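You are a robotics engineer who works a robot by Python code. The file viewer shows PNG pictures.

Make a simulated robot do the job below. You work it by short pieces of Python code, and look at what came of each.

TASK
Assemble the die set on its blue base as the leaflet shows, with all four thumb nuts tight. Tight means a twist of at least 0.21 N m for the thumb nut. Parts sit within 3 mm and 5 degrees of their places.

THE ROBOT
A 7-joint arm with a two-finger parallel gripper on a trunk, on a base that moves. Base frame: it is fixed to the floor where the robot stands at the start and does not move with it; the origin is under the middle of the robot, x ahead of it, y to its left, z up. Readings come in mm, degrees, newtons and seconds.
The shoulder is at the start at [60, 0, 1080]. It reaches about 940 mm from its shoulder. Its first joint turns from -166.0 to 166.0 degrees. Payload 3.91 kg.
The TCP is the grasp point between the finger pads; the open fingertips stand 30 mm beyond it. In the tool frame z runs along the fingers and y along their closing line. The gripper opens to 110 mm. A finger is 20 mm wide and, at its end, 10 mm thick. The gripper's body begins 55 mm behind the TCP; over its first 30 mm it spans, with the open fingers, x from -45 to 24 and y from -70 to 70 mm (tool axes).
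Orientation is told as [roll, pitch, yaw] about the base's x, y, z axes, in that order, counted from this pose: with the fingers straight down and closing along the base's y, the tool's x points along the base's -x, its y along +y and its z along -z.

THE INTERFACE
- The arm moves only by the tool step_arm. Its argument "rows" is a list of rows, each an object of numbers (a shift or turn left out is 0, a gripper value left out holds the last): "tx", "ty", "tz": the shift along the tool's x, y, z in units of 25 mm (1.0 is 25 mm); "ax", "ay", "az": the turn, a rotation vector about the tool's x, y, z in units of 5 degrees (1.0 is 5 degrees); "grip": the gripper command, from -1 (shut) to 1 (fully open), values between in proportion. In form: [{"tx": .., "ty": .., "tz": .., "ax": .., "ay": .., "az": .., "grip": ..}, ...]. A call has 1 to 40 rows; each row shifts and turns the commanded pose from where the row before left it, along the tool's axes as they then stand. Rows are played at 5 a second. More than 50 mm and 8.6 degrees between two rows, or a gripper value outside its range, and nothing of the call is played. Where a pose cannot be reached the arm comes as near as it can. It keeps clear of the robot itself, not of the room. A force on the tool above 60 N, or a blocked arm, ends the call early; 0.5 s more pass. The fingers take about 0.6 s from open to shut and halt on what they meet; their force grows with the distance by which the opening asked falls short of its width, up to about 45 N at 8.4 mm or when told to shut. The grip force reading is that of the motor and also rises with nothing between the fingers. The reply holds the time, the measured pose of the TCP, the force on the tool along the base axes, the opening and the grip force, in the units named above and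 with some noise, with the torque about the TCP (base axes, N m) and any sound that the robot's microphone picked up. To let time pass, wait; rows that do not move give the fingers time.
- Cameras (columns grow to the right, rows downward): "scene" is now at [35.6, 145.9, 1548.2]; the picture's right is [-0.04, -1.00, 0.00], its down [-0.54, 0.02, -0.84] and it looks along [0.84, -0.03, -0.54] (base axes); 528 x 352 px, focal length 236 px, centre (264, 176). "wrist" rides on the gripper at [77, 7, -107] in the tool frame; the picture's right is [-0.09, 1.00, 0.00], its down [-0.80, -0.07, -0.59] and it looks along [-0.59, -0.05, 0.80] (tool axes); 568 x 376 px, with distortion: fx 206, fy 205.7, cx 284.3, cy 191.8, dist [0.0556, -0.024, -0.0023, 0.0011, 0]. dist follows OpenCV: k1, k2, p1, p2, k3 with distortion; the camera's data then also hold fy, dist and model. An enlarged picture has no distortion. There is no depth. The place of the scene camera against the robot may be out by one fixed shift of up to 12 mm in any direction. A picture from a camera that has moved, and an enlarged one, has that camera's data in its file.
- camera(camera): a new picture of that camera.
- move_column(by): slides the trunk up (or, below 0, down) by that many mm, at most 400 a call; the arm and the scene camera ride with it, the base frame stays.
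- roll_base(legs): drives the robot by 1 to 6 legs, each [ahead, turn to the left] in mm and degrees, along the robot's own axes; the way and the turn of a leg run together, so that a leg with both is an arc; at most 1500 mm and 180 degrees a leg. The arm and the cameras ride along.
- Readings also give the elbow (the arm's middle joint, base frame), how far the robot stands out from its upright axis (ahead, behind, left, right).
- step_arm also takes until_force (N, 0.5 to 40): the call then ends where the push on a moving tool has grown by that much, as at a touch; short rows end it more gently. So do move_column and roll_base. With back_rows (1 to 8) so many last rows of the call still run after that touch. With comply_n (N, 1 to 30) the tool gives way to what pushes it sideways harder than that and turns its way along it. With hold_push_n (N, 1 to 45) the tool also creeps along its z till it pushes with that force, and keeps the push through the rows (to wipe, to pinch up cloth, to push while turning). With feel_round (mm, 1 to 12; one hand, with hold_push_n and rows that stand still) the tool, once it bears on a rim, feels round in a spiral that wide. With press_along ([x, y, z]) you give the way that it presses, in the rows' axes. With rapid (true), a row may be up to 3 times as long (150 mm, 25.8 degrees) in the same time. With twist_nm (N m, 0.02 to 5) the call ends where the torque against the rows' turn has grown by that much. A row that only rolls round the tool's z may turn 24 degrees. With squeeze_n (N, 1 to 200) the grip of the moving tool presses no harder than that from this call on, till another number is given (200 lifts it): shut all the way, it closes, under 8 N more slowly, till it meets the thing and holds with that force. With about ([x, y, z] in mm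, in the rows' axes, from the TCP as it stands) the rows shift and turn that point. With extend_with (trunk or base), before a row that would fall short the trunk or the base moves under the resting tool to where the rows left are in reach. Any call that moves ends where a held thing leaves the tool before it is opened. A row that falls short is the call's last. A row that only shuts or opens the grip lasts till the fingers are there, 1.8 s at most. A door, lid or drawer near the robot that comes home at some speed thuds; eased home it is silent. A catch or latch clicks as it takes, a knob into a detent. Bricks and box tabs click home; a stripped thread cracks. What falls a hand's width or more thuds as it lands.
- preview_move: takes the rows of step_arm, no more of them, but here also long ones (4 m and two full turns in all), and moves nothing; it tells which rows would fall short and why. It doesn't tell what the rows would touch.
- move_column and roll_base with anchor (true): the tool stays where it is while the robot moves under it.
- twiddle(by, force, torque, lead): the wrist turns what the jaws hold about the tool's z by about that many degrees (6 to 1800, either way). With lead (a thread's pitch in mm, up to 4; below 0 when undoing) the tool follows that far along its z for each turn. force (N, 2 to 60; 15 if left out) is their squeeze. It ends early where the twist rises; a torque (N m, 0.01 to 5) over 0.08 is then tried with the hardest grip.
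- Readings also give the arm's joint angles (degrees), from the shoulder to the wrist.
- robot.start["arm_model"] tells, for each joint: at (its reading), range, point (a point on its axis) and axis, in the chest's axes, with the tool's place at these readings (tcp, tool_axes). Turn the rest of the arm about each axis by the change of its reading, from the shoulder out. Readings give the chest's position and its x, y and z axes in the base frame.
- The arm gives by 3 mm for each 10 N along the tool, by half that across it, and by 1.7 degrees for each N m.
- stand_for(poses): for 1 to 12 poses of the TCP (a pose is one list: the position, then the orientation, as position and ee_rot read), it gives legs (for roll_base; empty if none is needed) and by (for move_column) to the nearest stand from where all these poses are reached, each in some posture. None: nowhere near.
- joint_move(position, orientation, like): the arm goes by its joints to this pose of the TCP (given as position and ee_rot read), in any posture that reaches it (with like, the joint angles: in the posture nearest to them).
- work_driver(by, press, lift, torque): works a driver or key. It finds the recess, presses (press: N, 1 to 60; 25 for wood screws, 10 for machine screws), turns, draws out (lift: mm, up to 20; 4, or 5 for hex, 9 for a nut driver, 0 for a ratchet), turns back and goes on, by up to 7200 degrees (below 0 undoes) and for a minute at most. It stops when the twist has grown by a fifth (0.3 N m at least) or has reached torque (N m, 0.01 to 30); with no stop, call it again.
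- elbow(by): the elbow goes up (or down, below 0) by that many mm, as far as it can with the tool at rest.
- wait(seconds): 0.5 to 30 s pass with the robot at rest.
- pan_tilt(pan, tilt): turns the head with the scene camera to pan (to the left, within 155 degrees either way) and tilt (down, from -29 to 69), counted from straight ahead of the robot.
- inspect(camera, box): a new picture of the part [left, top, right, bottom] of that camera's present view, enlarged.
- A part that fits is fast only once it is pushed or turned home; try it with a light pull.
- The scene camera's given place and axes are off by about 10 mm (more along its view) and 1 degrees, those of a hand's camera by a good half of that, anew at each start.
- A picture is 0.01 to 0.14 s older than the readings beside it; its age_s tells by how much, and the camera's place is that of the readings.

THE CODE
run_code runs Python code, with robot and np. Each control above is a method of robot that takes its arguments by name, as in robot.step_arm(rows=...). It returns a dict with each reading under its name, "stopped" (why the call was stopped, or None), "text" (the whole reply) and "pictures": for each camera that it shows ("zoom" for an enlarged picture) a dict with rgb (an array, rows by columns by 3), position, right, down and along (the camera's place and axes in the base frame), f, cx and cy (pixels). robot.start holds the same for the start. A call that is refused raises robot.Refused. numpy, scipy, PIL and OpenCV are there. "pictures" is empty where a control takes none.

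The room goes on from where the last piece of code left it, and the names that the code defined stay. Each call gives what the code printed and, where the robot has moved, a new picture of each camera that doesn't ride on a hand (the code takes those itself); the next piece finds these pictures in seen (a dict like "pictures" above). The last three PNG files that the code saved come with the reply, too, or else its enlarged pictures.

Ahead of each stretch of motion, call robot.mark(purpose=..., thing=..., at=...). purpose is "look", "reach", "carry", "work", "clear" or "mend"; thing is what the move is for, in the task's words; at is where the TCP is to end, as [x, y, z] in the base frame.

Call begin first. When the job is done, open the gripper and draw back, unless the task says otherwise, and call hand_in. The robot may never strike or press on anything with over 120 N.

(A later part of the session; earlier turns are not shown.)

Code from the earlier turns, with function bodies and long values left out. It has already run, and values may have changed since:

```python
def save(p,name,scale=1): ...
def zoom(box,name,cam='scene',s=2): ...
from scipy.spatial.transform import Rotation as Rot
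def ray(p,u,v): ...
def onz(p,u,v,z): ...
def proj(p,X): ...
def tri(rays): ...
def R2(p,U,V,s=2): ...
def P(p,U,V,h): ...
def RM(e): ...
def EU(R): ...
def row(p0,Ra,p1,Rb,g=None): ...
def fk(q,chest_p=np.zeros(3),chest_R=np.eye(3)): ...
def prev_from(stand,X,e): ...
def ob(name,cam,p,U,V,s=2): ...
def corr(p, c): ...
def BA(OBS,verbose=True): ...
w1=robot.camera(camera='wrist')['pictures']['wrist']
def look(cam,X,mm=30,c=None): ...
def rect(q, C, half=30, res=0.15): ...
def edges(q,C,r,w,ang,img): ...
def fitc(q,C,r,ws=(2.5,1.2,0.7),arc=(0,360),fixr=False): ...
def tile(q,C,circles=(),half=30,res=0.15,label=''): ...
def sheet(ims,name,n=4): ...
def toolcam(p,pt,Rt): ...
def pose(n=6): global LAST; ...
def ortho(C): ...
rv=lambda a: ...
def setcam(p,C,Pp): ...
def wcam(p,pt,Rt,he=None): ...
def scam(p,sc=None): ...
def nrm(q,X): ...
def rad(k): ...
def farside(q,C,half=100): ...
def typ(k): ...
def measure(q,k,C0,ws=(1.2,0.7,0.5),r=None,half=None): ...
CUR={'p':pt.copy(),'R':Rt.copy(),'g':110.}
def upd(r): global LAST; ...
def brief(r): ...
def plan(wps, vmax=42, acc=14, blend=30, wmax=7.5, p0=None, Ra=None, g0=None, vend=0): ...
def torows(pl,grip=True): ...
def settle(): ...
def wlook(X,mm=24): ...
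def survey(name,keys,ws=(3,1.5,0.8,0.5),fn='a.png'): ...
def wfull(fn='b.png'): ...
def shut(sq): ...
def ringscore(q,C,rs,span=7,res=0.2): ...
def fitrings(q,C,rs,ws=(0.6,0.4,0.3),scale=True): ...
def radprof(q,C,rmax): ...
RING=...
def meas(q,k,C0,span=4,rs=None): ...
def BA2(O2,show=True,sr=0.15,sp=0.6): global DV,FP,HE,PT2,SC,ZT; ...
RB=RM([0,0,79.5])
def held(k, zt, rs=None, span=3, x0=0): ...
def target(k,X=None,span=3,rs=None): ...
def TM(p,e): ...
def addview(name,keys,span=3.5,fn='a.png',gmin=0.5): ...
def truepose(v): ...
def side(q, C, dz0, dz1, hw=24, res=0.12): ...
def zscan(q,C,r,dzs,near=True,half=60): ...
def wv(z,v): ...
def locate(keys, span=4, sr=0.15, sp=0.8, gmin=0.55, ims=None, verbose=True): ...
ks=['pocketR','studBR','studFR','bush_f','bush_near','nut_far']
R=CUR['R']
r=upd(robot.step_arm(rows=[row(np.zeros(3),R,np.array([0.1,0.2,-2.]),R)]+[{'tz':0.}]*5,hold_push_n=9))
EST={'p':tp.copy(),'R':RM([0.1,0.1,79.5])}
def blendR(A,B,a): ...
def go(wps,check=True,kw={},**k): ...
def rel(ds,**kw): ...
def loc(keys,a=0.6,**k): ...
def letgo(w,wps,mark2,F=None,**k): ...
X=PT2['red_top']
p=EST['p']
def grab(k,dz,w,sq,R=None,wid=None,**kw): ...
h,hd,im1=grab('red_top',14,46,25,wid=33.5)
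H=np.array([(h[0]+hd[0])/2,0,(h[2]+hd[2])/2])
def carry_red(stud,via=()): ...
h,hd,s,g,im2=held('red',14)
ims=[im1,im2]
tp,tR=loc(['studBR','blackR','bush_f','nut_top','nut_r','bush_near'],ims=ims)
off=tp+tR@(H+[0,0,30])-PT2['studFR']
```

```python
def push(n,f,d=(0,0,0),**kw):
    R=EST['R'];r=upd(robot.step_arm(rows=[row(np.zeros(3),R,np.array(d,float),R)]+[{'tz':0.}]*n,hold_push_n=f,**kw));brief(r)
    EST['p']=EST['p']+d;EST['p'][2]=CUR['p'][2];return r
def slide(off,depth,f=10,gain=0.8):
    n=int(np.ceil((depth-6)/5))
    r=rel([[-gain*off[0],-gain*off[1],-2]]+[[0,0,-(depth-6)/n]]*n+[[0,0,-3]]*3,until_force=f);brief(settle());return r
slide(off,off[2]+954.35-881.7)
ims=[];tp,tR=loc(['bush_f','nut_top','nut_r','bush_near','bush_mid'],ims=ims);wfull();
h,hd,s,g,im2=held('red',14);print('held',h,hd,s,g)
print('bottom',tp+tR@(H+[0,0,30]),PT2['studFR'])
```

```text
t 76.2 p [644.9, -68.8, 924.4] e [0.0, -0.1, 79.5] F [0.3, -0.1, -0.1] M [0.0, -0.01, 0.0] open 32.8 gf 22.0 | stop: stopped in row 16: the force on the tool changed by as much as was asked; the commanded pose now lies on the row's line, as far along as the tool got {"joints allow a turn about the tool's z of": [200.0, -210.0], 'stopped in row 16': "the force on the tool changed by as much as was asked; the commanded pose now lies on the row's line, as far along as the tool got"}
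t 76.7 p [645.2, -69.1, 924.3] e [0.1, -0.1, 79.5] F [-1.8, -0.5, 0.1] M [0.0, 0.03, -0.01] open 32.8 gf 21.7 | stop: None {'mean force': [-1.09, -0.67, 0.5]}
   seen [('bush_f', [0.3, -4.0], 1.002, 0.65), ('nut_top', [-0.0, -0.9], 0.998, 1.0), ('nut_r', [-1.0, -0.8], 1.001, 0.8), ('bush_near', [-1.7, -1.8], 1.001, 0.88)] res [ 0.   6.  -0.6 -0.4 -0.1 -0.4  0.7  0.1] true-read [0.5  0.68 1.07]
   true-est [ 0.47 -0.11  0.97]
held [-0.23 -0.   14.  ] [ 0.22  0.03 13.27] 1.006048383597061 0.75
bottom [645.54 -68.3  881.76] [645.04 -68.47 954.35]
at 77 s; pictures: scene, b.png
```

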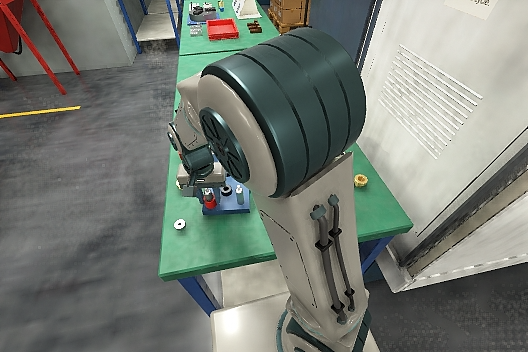

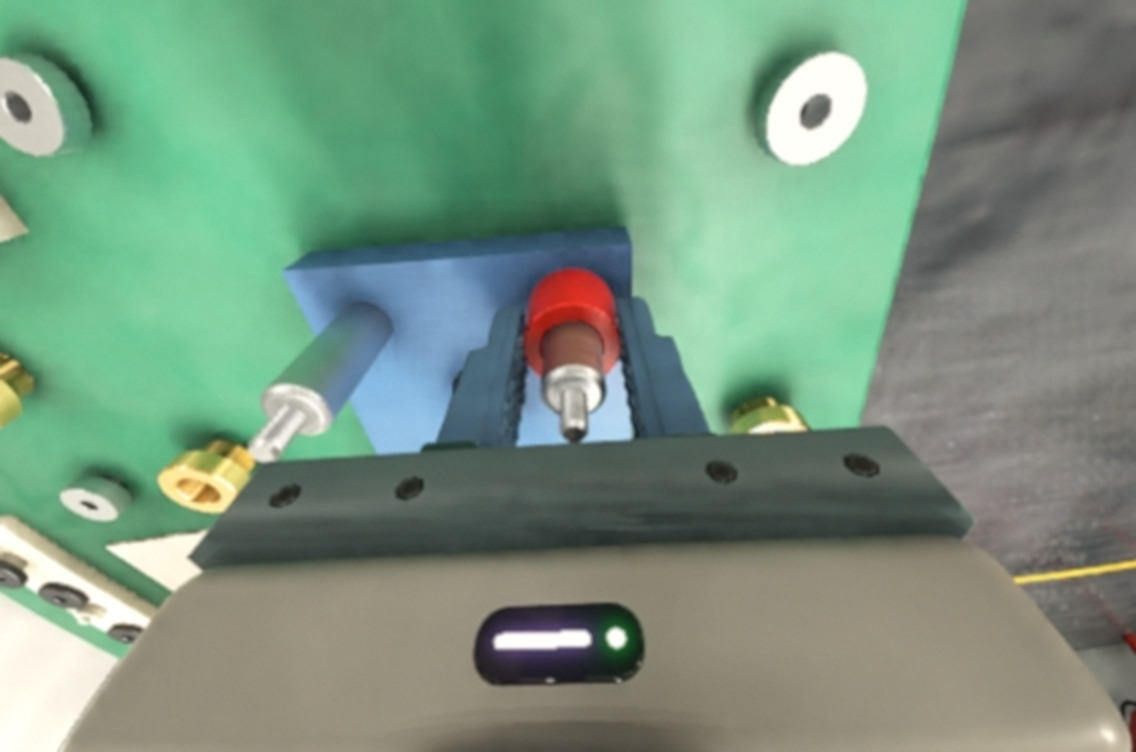

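```python
def visible(X,r,holding=0):
    a=np.radians(np.arange(0,360,20));Pn=X+r*np.stack([np.cos(a),np.sin(a),0*a],1)
    q=wcam(w1,CUR['p'],CUR['R']);d=(Pn-q['position'])@q['along']
    if d.min()<20 or np.abs(nrm(q,X)).max()>1.5: return 0
    uv=proj(q,Pn);ok=(uv[:,0]>3)&(uv[:,0]<565)&(uv[:,1]>3)&(uv[:,1]<373)
    ok&=~((uv[:,1]>228-(uv[:,0]-130)*0.057)&(uv[:,0]>128-(uv[:,1]-230)*0.75)&(uv[:,0]<448+(uv[:,1]-214)*0.85))
    o=CUR['R'].T@(q['position']-CUR['p']);Pt=(Pn-CUR['p'])@CUR['R'];w=LAST['opening']/2
    S=o+np.linspace(0.2,1,120)[:,None,None]*(Pt-o)
    th=np.where(S[...,2]>8,11,17)
    hit=(np.abs(S[...,0])<11)&(np.abs(S[...,1])>w-0.5)&(np.abs(S[...,1])<w+th)&(S[...,2]<31)
    if holding: hit|=(np.hypot(S[...,0],S[...,1])<w+1)&(S[...,2]>holding[0])&(S[...,2]<holding[1])
    return float((ok&~hit.any(0)).mean())
MAP=['studBL','studBR','studFL','studFR','blackL','blackR','bush_f','bush_near','bush_mid','bush_far','nut_top','nut_r','nut_l','nut_far','red2_top','red_l1','red_far']
def auto(holding=0,excl=(),n=6,**k):
    ks=[m for m in MAP if m not in excl and visible(PT2[m],RING[typ(m)][0],holding)>0.93]
    ks.sort(key=lambda m:np.linalg.norm(PT2[m]-CUR['p']))
    return loc(ks[:n],gmin=0.62,**k)
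X=PT2['red2_top'];p=EST['p']
letgo(46,[([p[0],p[1],1005],RB),([X[0],X[1]-20,1005],RB,52),(X+[0,0,50],RB)],('red spacer','second red spacer',X+[0,0,14]),blend=22)
brief(settle())
ims=[];tp,tR=auto(ims=ims);sheet(ims,'a.png');wfull();
```

```text
t 77.2 p [645.2, -69.1, 924.2] e [0.1, -0.1, 79.5] F [0.6, 0.1, 0.7] M [-0.02, 0.04, -0.01] open 46.2 gf 0.1 | stop: None {'mean force': [-0.37, 0.35, 0.23], "joints allow a turn about the tool's z of": [200.0, -210.0]}
t 80.2 p [571.9, 169.4, 939.0] e [-0.1, 0.2, 79.6] F [-0.4, -0.4, 1.2] M [0.01, 0.01, 0.03] open 51.9 gf 0.1 | stop: None {"joints allow a turn about the tool's z of": [160.0, -220.0]}
   rows 12 miss [-0.92  1.49 -0.52] [-0.21 -0.06  0.1 ]
t 80.7 p [571.9, 169.3, 939.1] e [-0.1, 0.2, 79.6] F [-0.4, 0.8, 0.2] M [0.02, -0.04, -0.01] open 51.9 gf 0.0 | stop: None {'mean force': [-0.01, -0.08, 0.1]}
   seen [('red2_top', [-1.1, 0.7], 1.002, 1.0), ('red_l1', [-0.4, 0.5], 1.002, 0.68)] res [-0.3 -0.   0.1 -0.1] true-read [ 1.07 -0.31 -0.65]
   true-est [ 0.29  0.85 -1.  ]
at 81 s; pictures: scene, a.png, b.png
```

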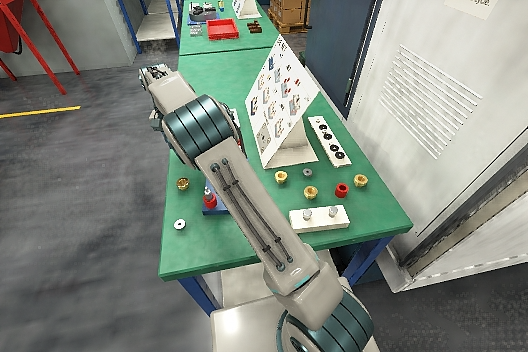

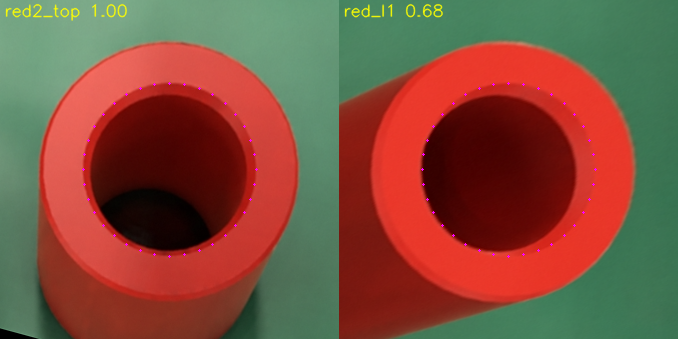

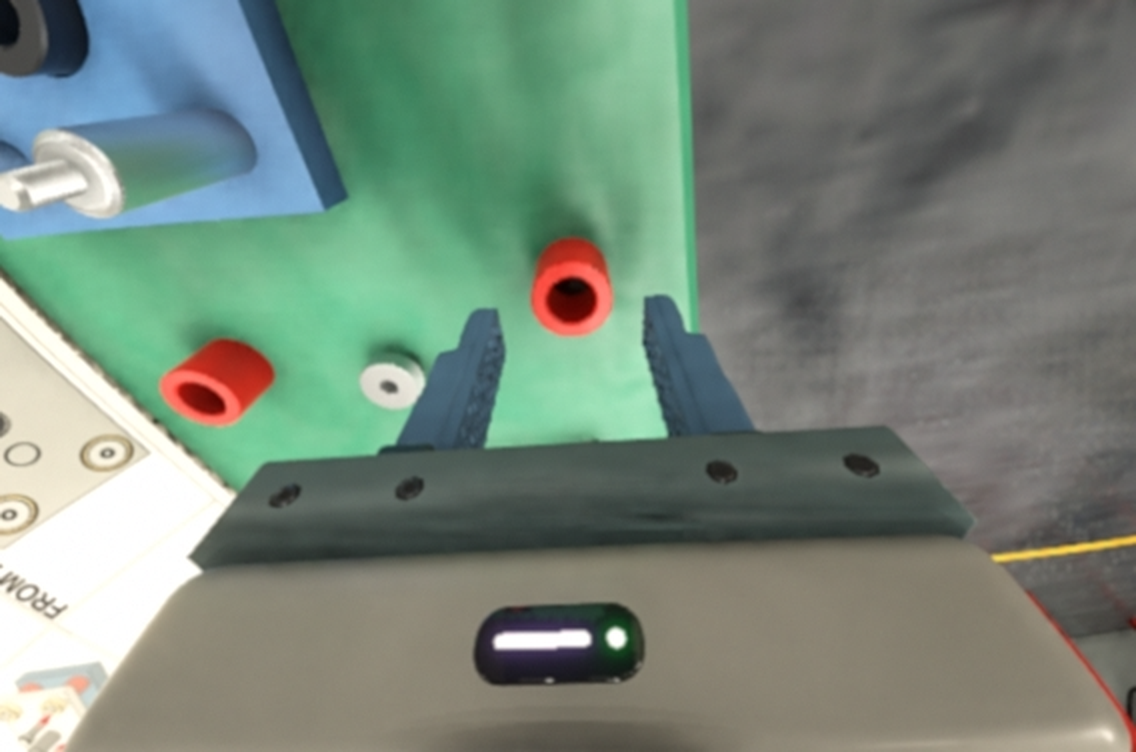

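```python
h,hd,im1=grab('red2_top',14,46,25,wid=33.5);MAP.remove('red2_top')
H=np.array([(h[0]+hd[0])/2,0,(h[2]+hd[2])/2])
carry_red('studFL')
ims=[im1];tp,tR=auto(holding=(12,45),ims=ims);sheet(ims,'a.png');wfull();
off=tp+tR@(H+[0,0,30])-PT2['studFL'];print('off',off)
```

```text
t 82.4 p [571.8, 167.1, 903.6] e [-0.1, -0.2, 79.5] F [-0.4, -0.1, -0.7] M [0.02, 0.02, -0.02] open 46.3 gf 0.0 | stop: None {"joints allow a turn about the tool's z of": [160.0, -220.0]}
   rows 5 miss [-1.02 -0.81  0.08] [ 0.18 -0.13 -0.  ]
t 83.6 p [571.7, 167.4, 903.9] e [-0.2, -0.2, 79.5] F [0.4, 0.3, 0.1] M [0.0, 0.0, 0.0] open 32.9 gf 22.1 | stop: None {'mean force': [0.26, 0.03, -0.09], "joints allow a turn about the tool's z of": [160.0, -220.0]}
   held [-0.15  0.01 14.  ] [-0.65 -0.03 14.82] 0.9933 1.0
t 86.1 p [672.8, 83.5, 989.0] e [0.0, 0.2, 79.6] F [0.0, -0.4, -0.4] M [0.0, -0.03, -0.01] open 32.9 gf 22.5 | stop: None {"joints allow a turn about the tool's z of": [190.0, -210.0]}
   rows 10 miss [-0.61 -0.77  1.09] [-0.2   0.04  0.1 ]
t 86.6 p [672.7, 83.6, 989.1] e [0.0, 0.2, 79.6] F [0.6, 0.0, -1.1] M [0.01, -0.04, 0.01] open 32.9 gf 22.2 | stop: None {'mean force': [-0.04, -0.28, -0.32]}
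   seen [('studBL', [-0.1, -0.2], 0.999, 0.81), ('blackL', [-0.6, -0.2], 1.005, 0.98), ('bush_near', [-0.4, -0.4], 1.006, 0.83)] res [ 0.8  0.2 -0.9  0.   0.  -0.1] true-read [ 0.4   0.25 -0.37]
   true-est [-0.22 -0.3   0.65]
off [ -0.29  -0.58 -10.04]
at 87 s; pictures: scene, a.png, b.png
```

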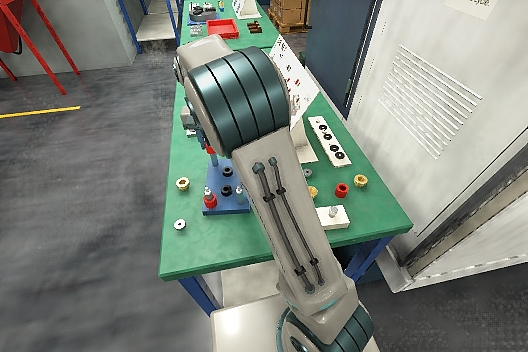

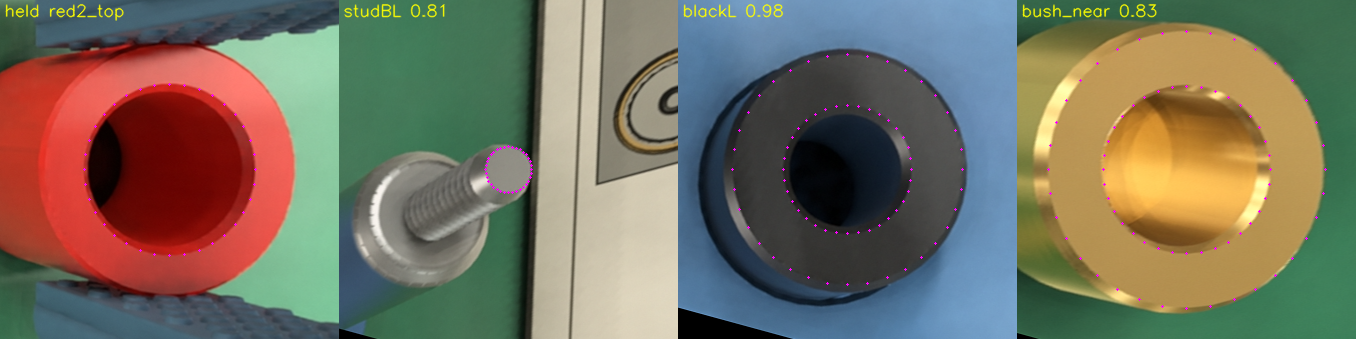

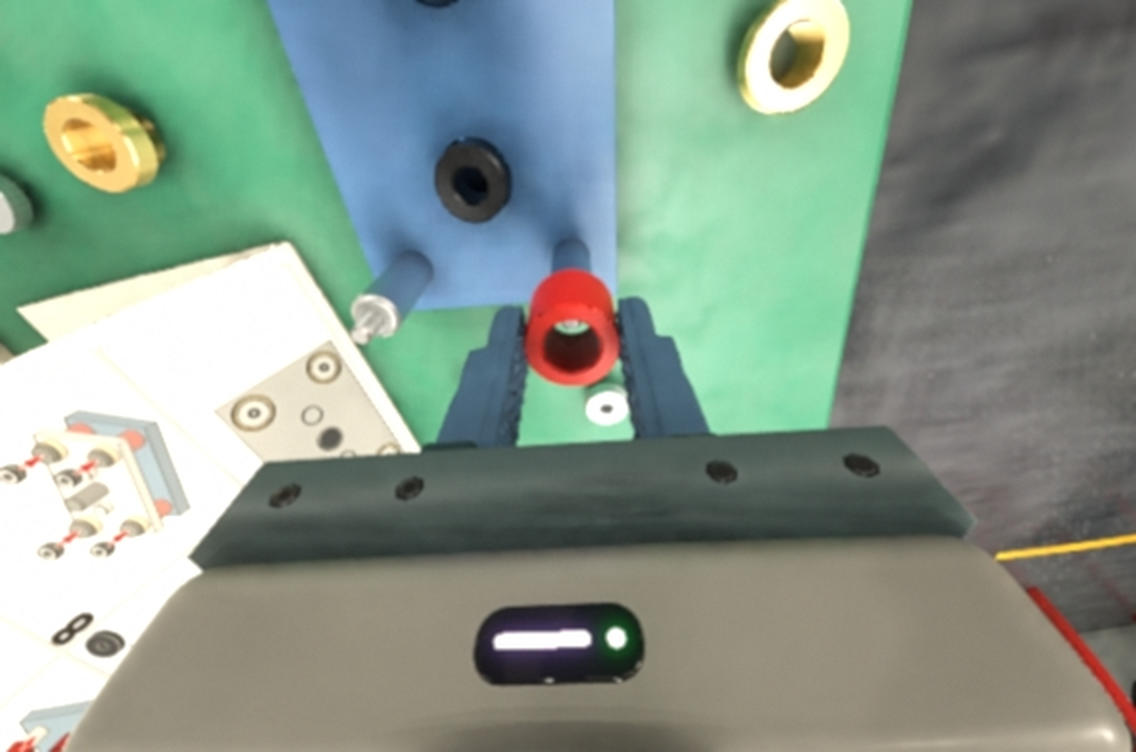

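```python
def seat_red(off):
    slide(off,off[2]+954.35-881.7)
    zb=CUR['p'][2]-H[2]-30;print('bottom z',zb);assert abs(zb-881.2)<2.2
seat_red(off)
X=PT2['red_l1'];p=EST['p']
letgo(46,[([p[0],p[1],1003],RB),([X[0],X[1],1003],RB,52),(X+[0,0,50],RB)],('second red spacer','third red spacer',X+[0,0,14]),blend=22)
brief(settle())
ims=[];tp,tR=auto(ims=ims);sheet(ims,'a.png');wfull();
```

```text
t 90.5 p [673.8, 84.9, 926.9] e [0.0, 0.1, 79.6] F [0.0, -0.4, 1.4] M [0.03, -0.02, 0.01] open 32.9 gf 22.0 | stop: stopped in row 16: the force on the tool changed by as much as was asked; the commanded pose now lies on the row's line, as far along as the tool got {"joints allow a turn about the tool's z of": [190.0, -240.0], 'stopped in row 16': "the force on the tool changed by as much as was asked; the commanded pose now lies on the row's line, as far along as the tool got"}
t 91.0 p [673.8, 84.9, 926.9] e [0.0, 0.1, 79.6] F [0.2, 0.6, 1.0] M [0.07, -0.03, 0.02] open 32.9 gf 22.0 | stop: None {'mean force': [-0.24, 0.42, 0.68]}
bottom z 882.4905425818354
t 91.6 p [673.5, 84.9, 926.7] e [0.0, 0.1, 79.6] F [0.4, 0.9, 0.3] M [0.0, -0.03, 0.03] open 45.8 gf 0.0 | stop: None {'mean force': [-0.15, -0.07, -0.14], "joints allow a turn about the tool's z of": [190.0, -240.0]}
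t 93.9 p [756.9, 172.1, 938.8] e [-0.1, -0.2, 79.7] F [0.9, -0.1, 0.7] M [0.01, -0.03, 0.0] open 52.1 gf 0.1 | stop: None {"joints allow a turn about the tool's z of": [190.0, -210.0]}
   rows 9 miss [-1.51 -0.16 -0.72] [ 0.18 -0.13  0.2 ]
t 94.4 p [757.0, 172.1, 938.8] e [-0.1, -0.2, 79.7] F [0.0, 0.0, -1.0] M [0.01, -0.03, -0.02] open 52.1 gf 0.0 | stop: None {'mean force': [0.2, -0.3, 0.07]}
   seen [('red_l1', [-0.9, -1.1], 0.999, 1.0), ('nut_l', [-0.6, -0.9], 1.001, 1.0)] res [-0.2  0.6  0.1 -0.3] true-read [0.7  0.72 0.57]
   true-est [-0.48  0.58 -0.05]
at 94 s; pictures: scene, a.png, b.png
```

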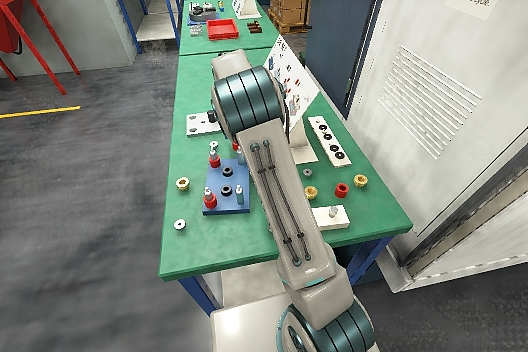

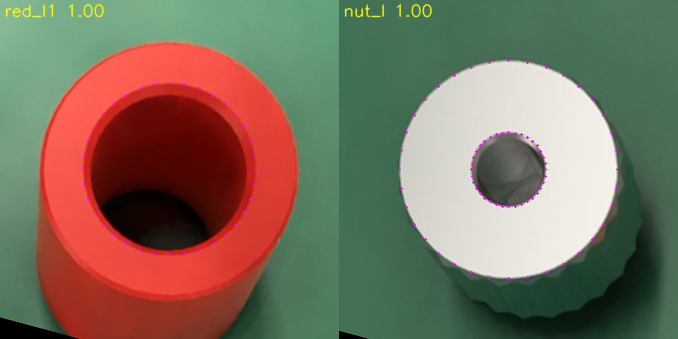

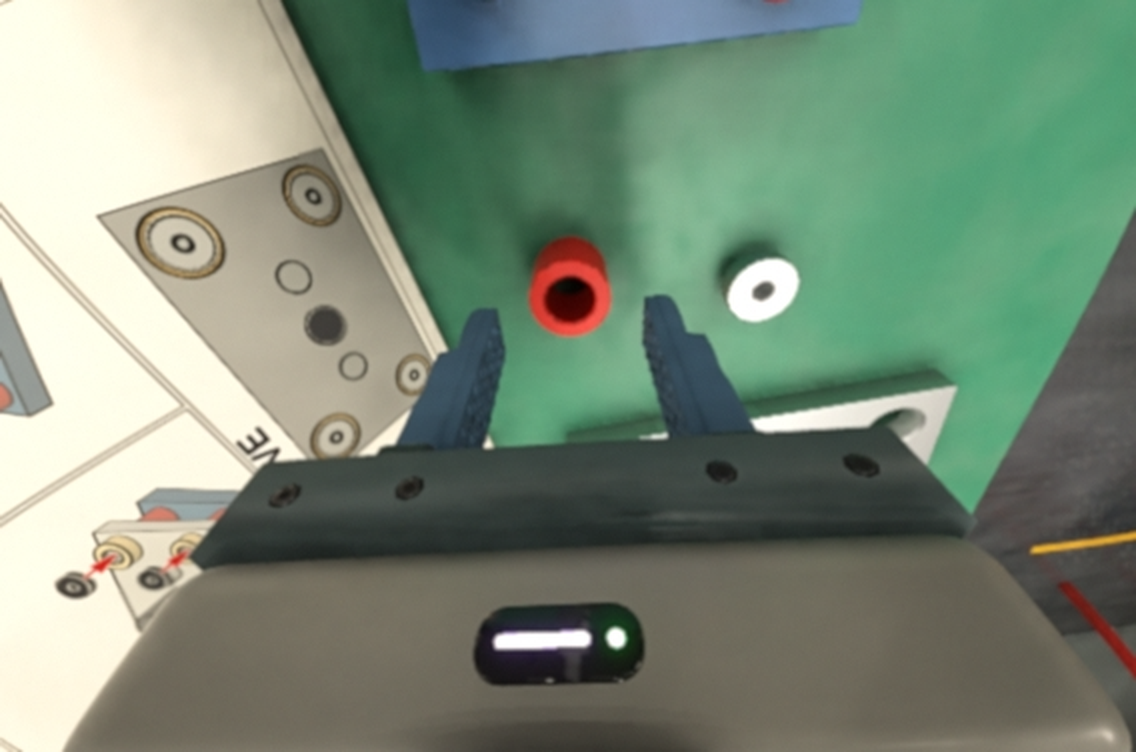

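```python
h,hd,im1=grab('red_l1',14,46,25,wid=33.5);MAP.remove('red_l1')
H=np.array([(h[0]+hd[0])/2,0,(h[2]+hd[2])/2])
carry_red('studBL')
ims=[im1];tp,tR=auto(holding=(12,45),ims=ims);sheet(ims,'a.png');wfull();
off=tp+tR@(H+[0,0,30])-PT2['studBL'];print('off',off)
```

```text
t 95.6 p [757.6, 173.7, 903.0] e [0.1, -0.1, 79.7] F [0.1, 0.0, -0.2] M [-0.05, 0.01, -0.01] open 46.9 gf 0.0 | stop: None {"joints allow a turn about the tool's z of": [190.0, -220.0]}
   rows 5 miss [-0.81  1.44 -0.52] [0.12 0.08 0.2 ]
t 97.1 p [757.7, 173.9, 902.5] e [0.1, 0.0, 79.7] F [0.2, 0.0, 0.7] M [-0.02, 0.01, -0.01] open 33.4 gf 21.8 | stop: None {'mean force': [-0.03, 0.06, 0.22], "joints allow a turn about the tool's z of": [190.0, -220.0]}
   held [ 0.31 -0.01 14.  ] [ 0.67  0.02 13.42] 1.0048 1.0
t 99.3 p [755.8, 68.6, 987.7] e [0.1, -0.1, 79.7] F [0.5, 0.0, -0.4] M [0.01, 0.01, -0.02] open 33.4 gf 22.3 | stop: None {"joints allow a turn about the tool's z of": [200.0, -200.0]}
   rows 9 miss [-0.17 -1.41  0.49] [0.12 0.08 0.2 ]
t 99.8 p [755.6, 68.5, 987.7] e [0.1, -0.1, 79.7] F [-0.3, -0.4, 0.2] M [0.0, 0.02, -0.01] open 33.4 gf 22.5 | stop: None {'mean force': [-0.23, 0.29, -0.37]}
   seen [('studFL', [-0.3, 0.1], 1.0, 1.0), ('blackL', [-0.5, -0.0], 1.006, 1.0), ('nut_far', [-0.1, -0.4], 1.005, 0.93)] res [ 0.5  0.1 -0.9 -0.   0.2 -0.1] true-read [ 0.3   0.09 -0.24]
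   true-est [-0.05 -1.21  0.18]
off [ -0.13  -1.3  -10.6 ]
at 100 s; pictures: scene, a.png, b.png
```

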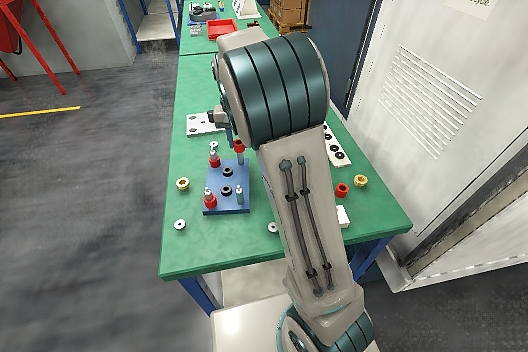

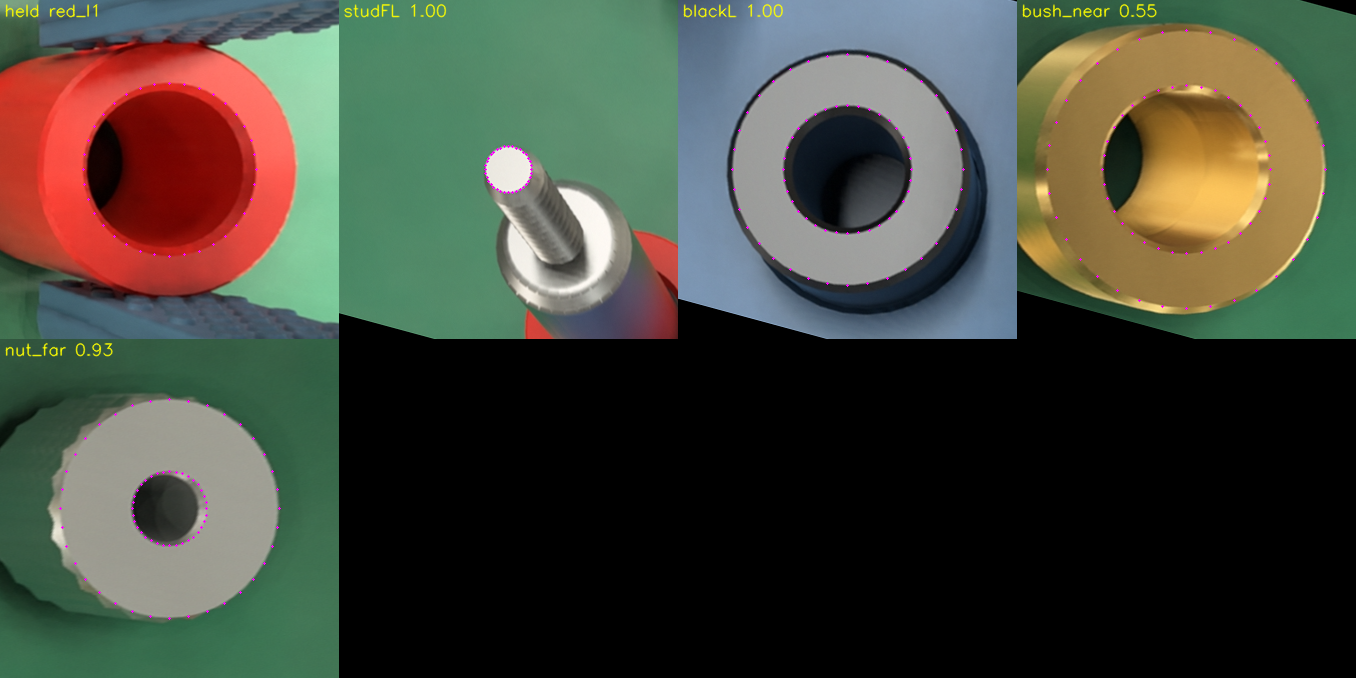

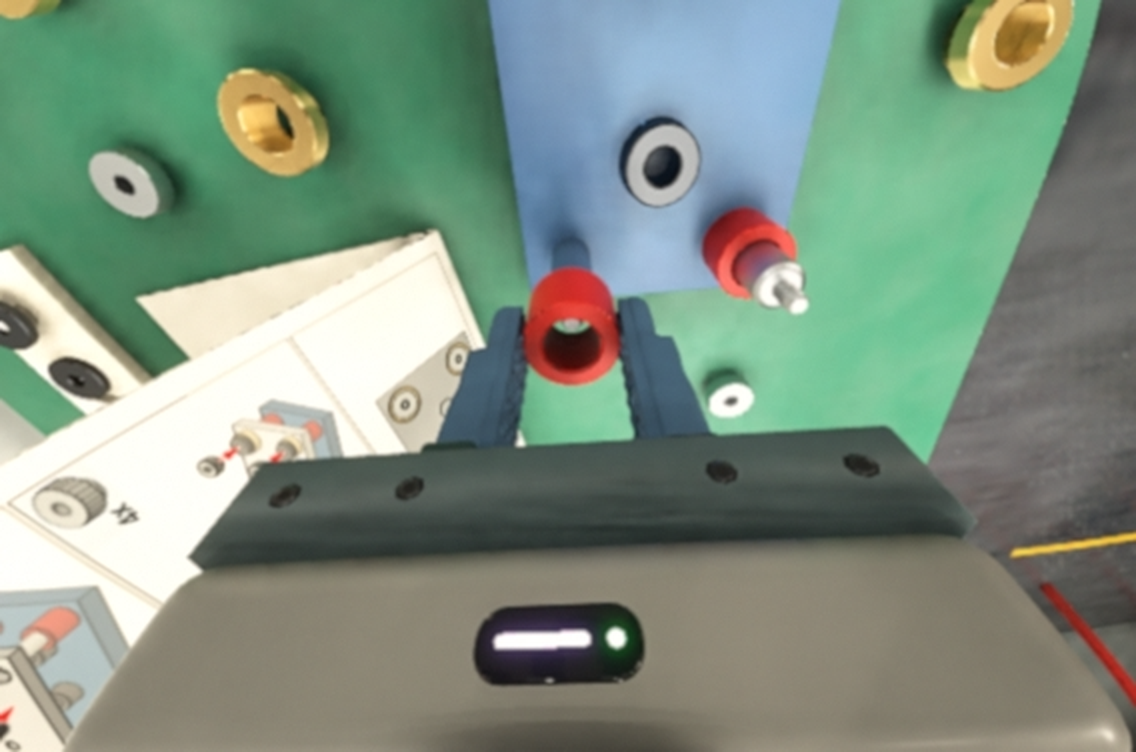

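```python
seat_red(off)
X=PT2['red_far'];p=EST['p']
letgo(46,[([p[0],p[1],1003],RB),([800,-100,1003],RB),([X[0],X[1],990],RB,52),(X+[0,0,50],RB)],('third red spacer','fourth red spacer',X+[0,0,14]),blend=45)
brief(settle())
ims=[];tp,tR=auto(ims=ims);sheet(ims,'a.png');wfull();
```

```text
t 103.8 p [755.2, 69.8, 924.4] e [0.1, -0.1, 79.7] F [-0.2, -0.9, 1.0] M [0.02, -0.03, 0.01] open 33.4 gf 21.6 | stop: stopped in row 16: the force on the tool changed by as much as was asked; the commanded pose now lies on the row's line, as far along as the tool got {"joints allow a turn about the tool's z of": [200.0, -240.0], 'stopped in row 16': "the force on the tool changed by as much as was asked; the commanded pose now lies on the row's line, as far along as the tool got"}
t 104.3 p [755.2, 69.8, 924.4] e [0.1, -0.1, 79.7] F [0.0, -0.4, 0.1] M [0.01, -0.02, -0.01] open 33.4 gf 22.1 | stop: None {'mean force': [-0.08, -0.43, 0.56]}
bottom z 880.6924670148309
t 104.9 p [755.9, 69.2, 924.2] e [0.1, -0.1, 79.7] F [-0.6, -0.1, -0.7] M [-0.01, 0.03, -0.04] open 46.0 gf 0.0 | stop: None {'mean force': [-0.12, 0.05, -0.16], "joints allow a turn about the tool's z of": [200.0, -240.0]}
t 108.2 p [1027.1, -112.7, 939.0] e [0.2, 0.3, 79.3] F [-0.5, -0.3, 0.8] M [0.03, 0.01, 0.01] open 51.8 gf 0.1 | stop: None {"joints allow a turn about the tool's z of": [260.0, -150.0]}
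   rows 15 miss [ 1.21 -1.19 -0.52] [-0.26  0.25 -0.2 ]
t 108.7 p [1026.9, -112.8, 939.3] e [0.1, 0.3, 79.3] F [0.4, 0.0, -0.3] M [0.03, 0.01, 0.02] open 51.8 gf 0.0 | stop: None {'mean force': [-0.5, 0.39, -0.72]}
   seen [('red_far', [0.5, -0.7], 1.005, 0.97), ('bush_mid', [0.3, -0.4], 1.007, 0.85), ('bush_near', [0.9, -0.7], 1.003, 0.89)] res [ 0.5  0.1 -1.1 -0.3  0.4  0.1] true-read [-0.39  0.62 -0.15]
   true-est [ 0.44 -0.49 -0.29]
at 109 s; pictures: scene, a.png, b.png
```

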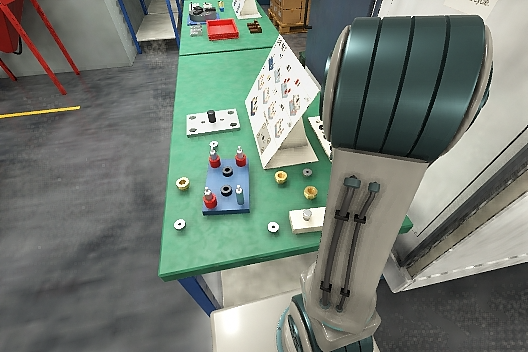

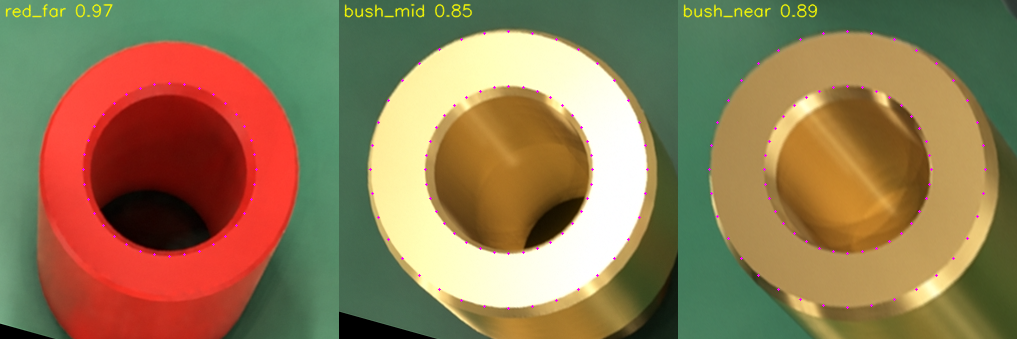

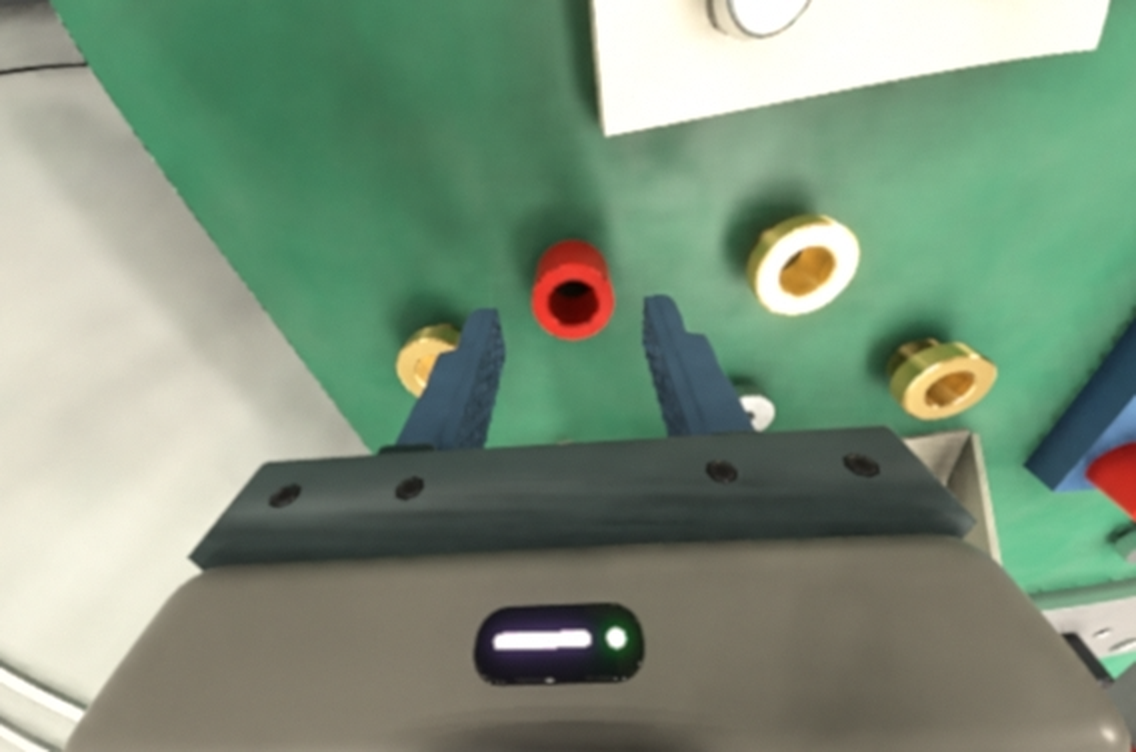

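```python
zp=zoom([170,95,258,154],'c.png');qp=scam(zp)
h,hd,im1=grab('red_far',14,46,25,wid=33.5);MAP.remove('red_far')
H=np.array([(h[0]+hd[0])/2,0,(h[2]+hd[2])/2])
X=PT2['studBR'];p=EST['p'];tgt=np.array([X[0],X[1],943.5])-RB@(H+[0,0,30])
robot.mark(purpose='carry',thing='red spacer',at=[float(X[0]),float(X[1]),926.])
go([([p[0],p[1],985],RB),([tgt[0]+70,tgt[1]-8,1022],RB),([tgt[0],tgt[1],1022],RB),(tgt,RB)],blend=30);brief(settle())
ims=[im1];tp,tR=auto(holding=(12,45),ims=ims);sheet(ims,'a.png');wfull();
off=tp+tR@(H+[0,0,30])-PT2['studBR'];print('off',off)
```

```text
t 110.1 p [1025.7, -112.5, 905.1] e [0.0, 0.0, 79.4] F [-0.2, 0.3, 0.3] M [0.0, 0.03, 0.02] open 46.1 gf 0.1 | stop: None {"joints allow a turn about the tool's z of": [260.0, -150.0]}
   rows 5 miss [-0.19 -0.99  1.58] [-0.   0.  -0.1]
t 111.2 p [1025.6, -112.3, 905.0] e [0.0, 0.0, 79.4] F [0.3, -0.6, 0.4] M [-0.02, -0.03, 0.01] open 33.3 gf 22.3 | stop: None {'mean force': [-0.16, 0.07, 0.09], "joints allow a turn about the tool's z of": [260.0, -150.0]}
   held [ 0.74  0.06 14.  ] [ 0.11  0.02 15.04] 0.9916 0.97
t 114.2 p [726.7, -84.7, 990.6] e [0.0, 0.0, 79.4] F [-0.1, 0.9, -0.3] M [-0.02, -0.02, -0.03] open 32.6 gf 21.7 | stop: None {"joints allow a turn about the tool's z of": [140.0, -190.0]}
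   rows 13 miss [-0.9  -1.44  2.58] [ 0.   0.  -0.1]
t 114.7 p [727.0, -84.9, 991.1] e [0.0, 0.0, 79.4] F [0.3, 0.7, -0.9] M [-0.02, -0.05, 0.0] open 32.6 gf 21.3 | stop: None {'mean force': [-0.18, -0.38, -0.73]}
   seen [('studFR', [-1.4, -1.0], 1.005, 1.0), ('nut_r', [-0.5, -2.0], 1.011, 0.71), ('bush_near', [-0.5, -1.3], 1.008, 0.8), ('nut_top', [-1.7, -1.6], 1.007, 0.93), ('bush_f', [-1.2, -1.6], 1.005, 0.87), ('bush_mid', [-0.1, -1.4], 1.011, 0.89)] res [-0.4 -0.1  0.3  0.6  0.3 -0.4  0.1 -0.3  0.1  0.4 -0.5 -0.2] true-read [ 1.03  1.31 -0.82]
   true-est [ 0.56 -0.11  1.87]
off [ 0.43 -0.13 -8.59]
at 115 s; pictures: scene, c.png, a.png, b.png
```

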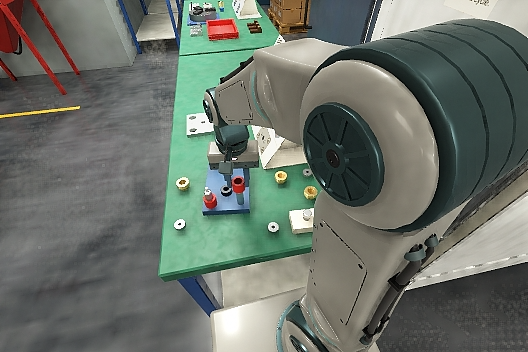

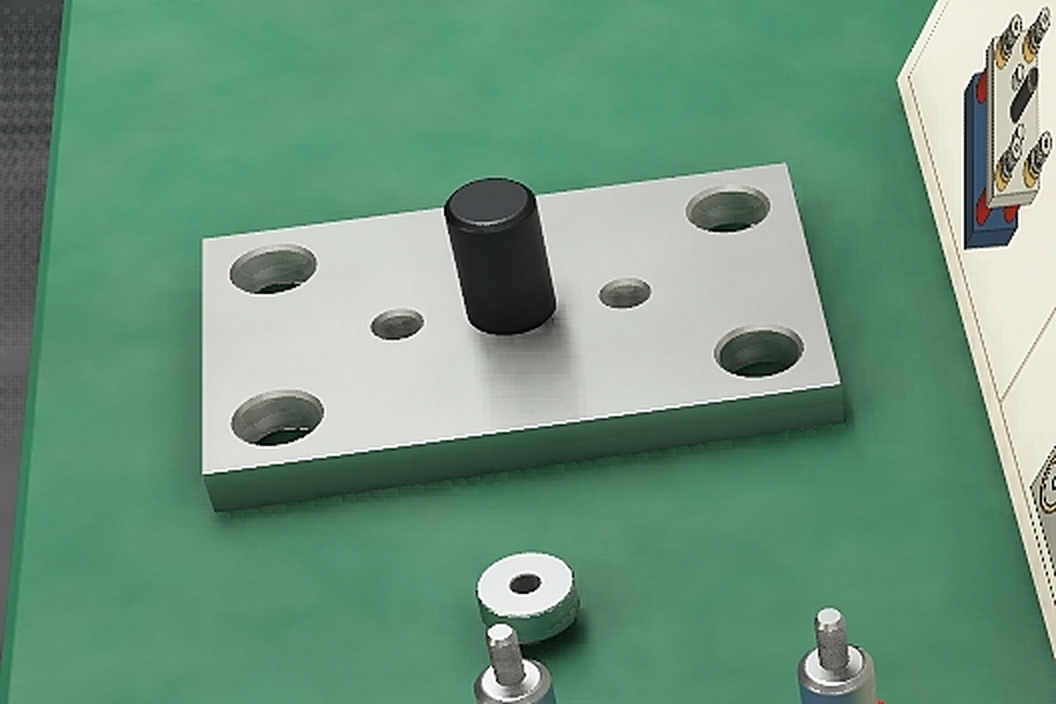

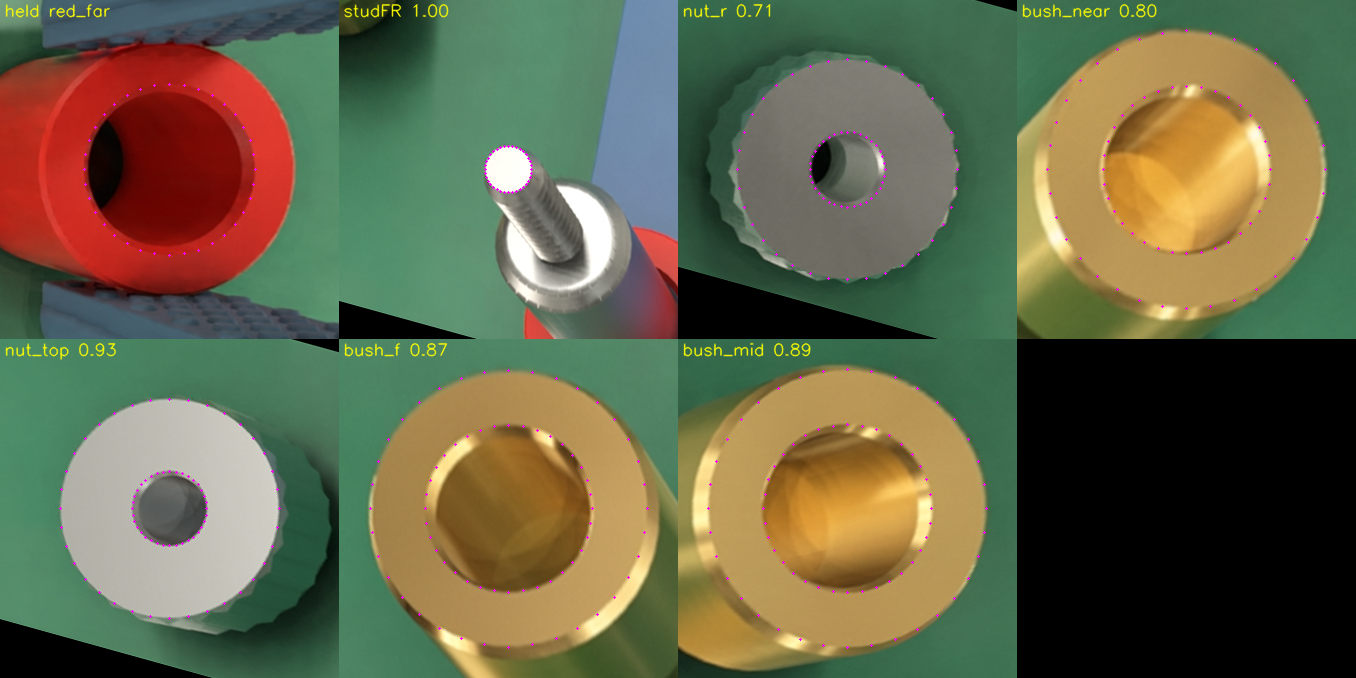

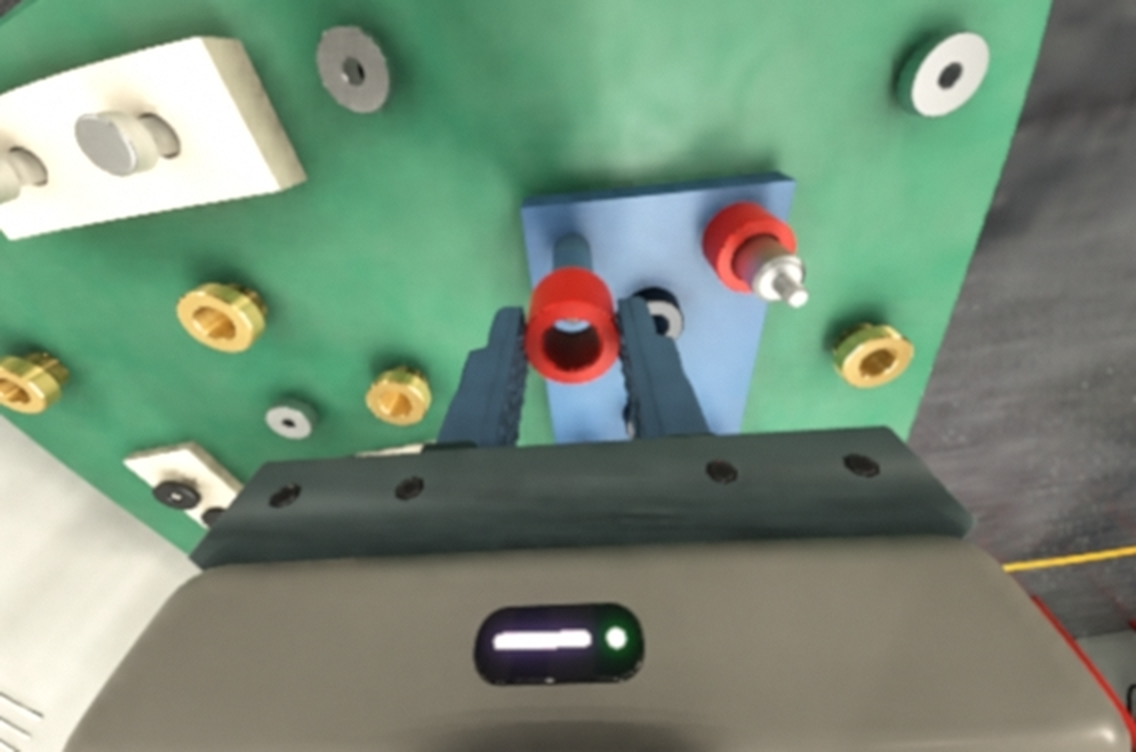

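```python
seat_red(off)
ZP=875.5
HP={};ims=[]
for k,U,V,r0 in [('hFR',278,418,14.2),('hBR',759,351,14.2),('hBL',728,209,14.2),('hFL',273,269,14.2),('sF',397,324,8.2),('sB',625,293,8.2)]:
    C=onz(qp,U/2,V/2,ZP);C,rr,g=fitc(qp,C,r0,ws=(1.2,0.7,0.5));HP[k]=C;print(k,C,rr,g);ims.append(tile(qp,C,[(C,rr)],half=22,res=0.15,label=k))
sheet(ims,'a.png',3)
cen=np.mean([HP[k] for k in('hFR','hBR','hBL','hFL')],0);d=HP['hBR']-HP['hFR']+HP['hBL']-HP['hFL']
print(cen,np.linalg.norm(d)/2,np.degrees(np.arctan2(d[1],d[0])),np.linalg.norm(HP['hFL']-HP['hFR']),PT2['knob'])
print('corners',[onz(qp,U/2,V/2,ZP) for U,V in[(203,474),(841,383),(786,164),(203,239)]], onz(qp,216/2,512/2,860))
print('knob',zscan(qp,np.array([cen[0],cen[1],917.]),14.,np.arange(3,-48,-0.1)))
p0=EST['p'];Ra=EST['R']
for yaw in(100,88):
  for tilt in(15,20,24,28):
    Rg=RM([0,-tilt,yaw]);X=np.array([cen[0],cen[1],914.])
    print(yaw,tilt,Rg[:,2],robot.preview_move(rows=[row(p0,Ra,p0+[0,0,80],Ra),row(p0+[0,0,80],Ra,X+[0,-60,70],Rg),row(X+[0,-60,70],Rg,X,Rg),row(X,Rg,X+[0,0,25],Rg)])['text'][:150])
```

```text
t 118.5 p [728.5, -84.0, 926.2] e [0.0, 0.1, 79.4] F [-1.4, -3.1, -0.6] M [-0.05, 0.01, 0.04] open 32.6 gf 22.1 | stop: stopped in row 16: the force on the tool changed by as much as was asked; the commanded pose now lies on the row's line, as far along as the tool got {"joints allow a turn about the tool's z of": [150.0, -200.0], 'stopped in row 16': "the force on the tool changed by as much as was asked; the commanded pose now lies on the row's line, as far along as the tool got"}
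t 119.0 p [728.5, -84.0, 926.2] e [0.0, 0.1, 79.4] F [-0.4, -2.6, 0.2] M [-0.02, -0.03, -0.02] open 32.6 gf 22.0 | stop: None {'mean force': [-0.21, -2.65, 0.46]}
bottom z 881.6801087110834
hFR [608.45 298.55 875.5 ] 14.60602076423831 1.0
hBR [764.06 294.66 875.5 ] 14.6355566782101 1.0
hBL [766.25 378.46 875.5 ] 14.601874144709353 0.9833333333333333
hFL [610.6  382.37 875.5 ] 14.61103729285775 1.0
sF [649.48 339.41 875.5 ] 8.631190653118798 0.9916666666666667
sB [725.27 337.54 875.5 ] 8.649263975704068 1.0
[687.34 338.51 875.5 ] 155.67711089067515 -1.434810273745036 83.85000259457247 [687.24 338.66 916.98]
corners [array([584.33, 275.14, 875.5 ]), array([787.17, 270.32, 875.5 ]), array([790.2 , 400.55, 875.5 ]), array([587.76, 406.51, 875.5 ])] [584.49 275.37 860.  ]
knob [(1.6, 2.65), (0.6, 2.86), (-2.6, 1.86), (-33.7, 0.59), (-41.0, 2.41), (-42.1, 4.37), (-47.2, 0.94)]
100 15 [-0.04  0.25 -0.97] would fall short: row 3, 4 (row 3: the arm is stretched; short by 21.0 mm and 0.0 degrees; the last pose is in reach with the trunk moved by 100.0 mm;
100 20 [-0.06  0.34 -0.94] every row is in reach
100 24 [-0.07  0.4  -0.91] every row is in reach
100 28 [-0.08  0.46 -0.88] every row is in reach
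88 15 [ 0.01  0.26 -0.97] would fall short: row 3, 4 (row 3: the arm is stretched; short by 23.0 mm and 0.0 degrees; the last pose is in reach with the trunk moved by 100.0 mm;
88 20 [ 0.01  0.34 -0.94] every row is in reach
88 24 [ 0.01  0.41 -0.91] every row is in reach
88 28 [ 0.02  0.47 -0.88] every row is in reach
at 119 s; pictures: scene, a.png
```

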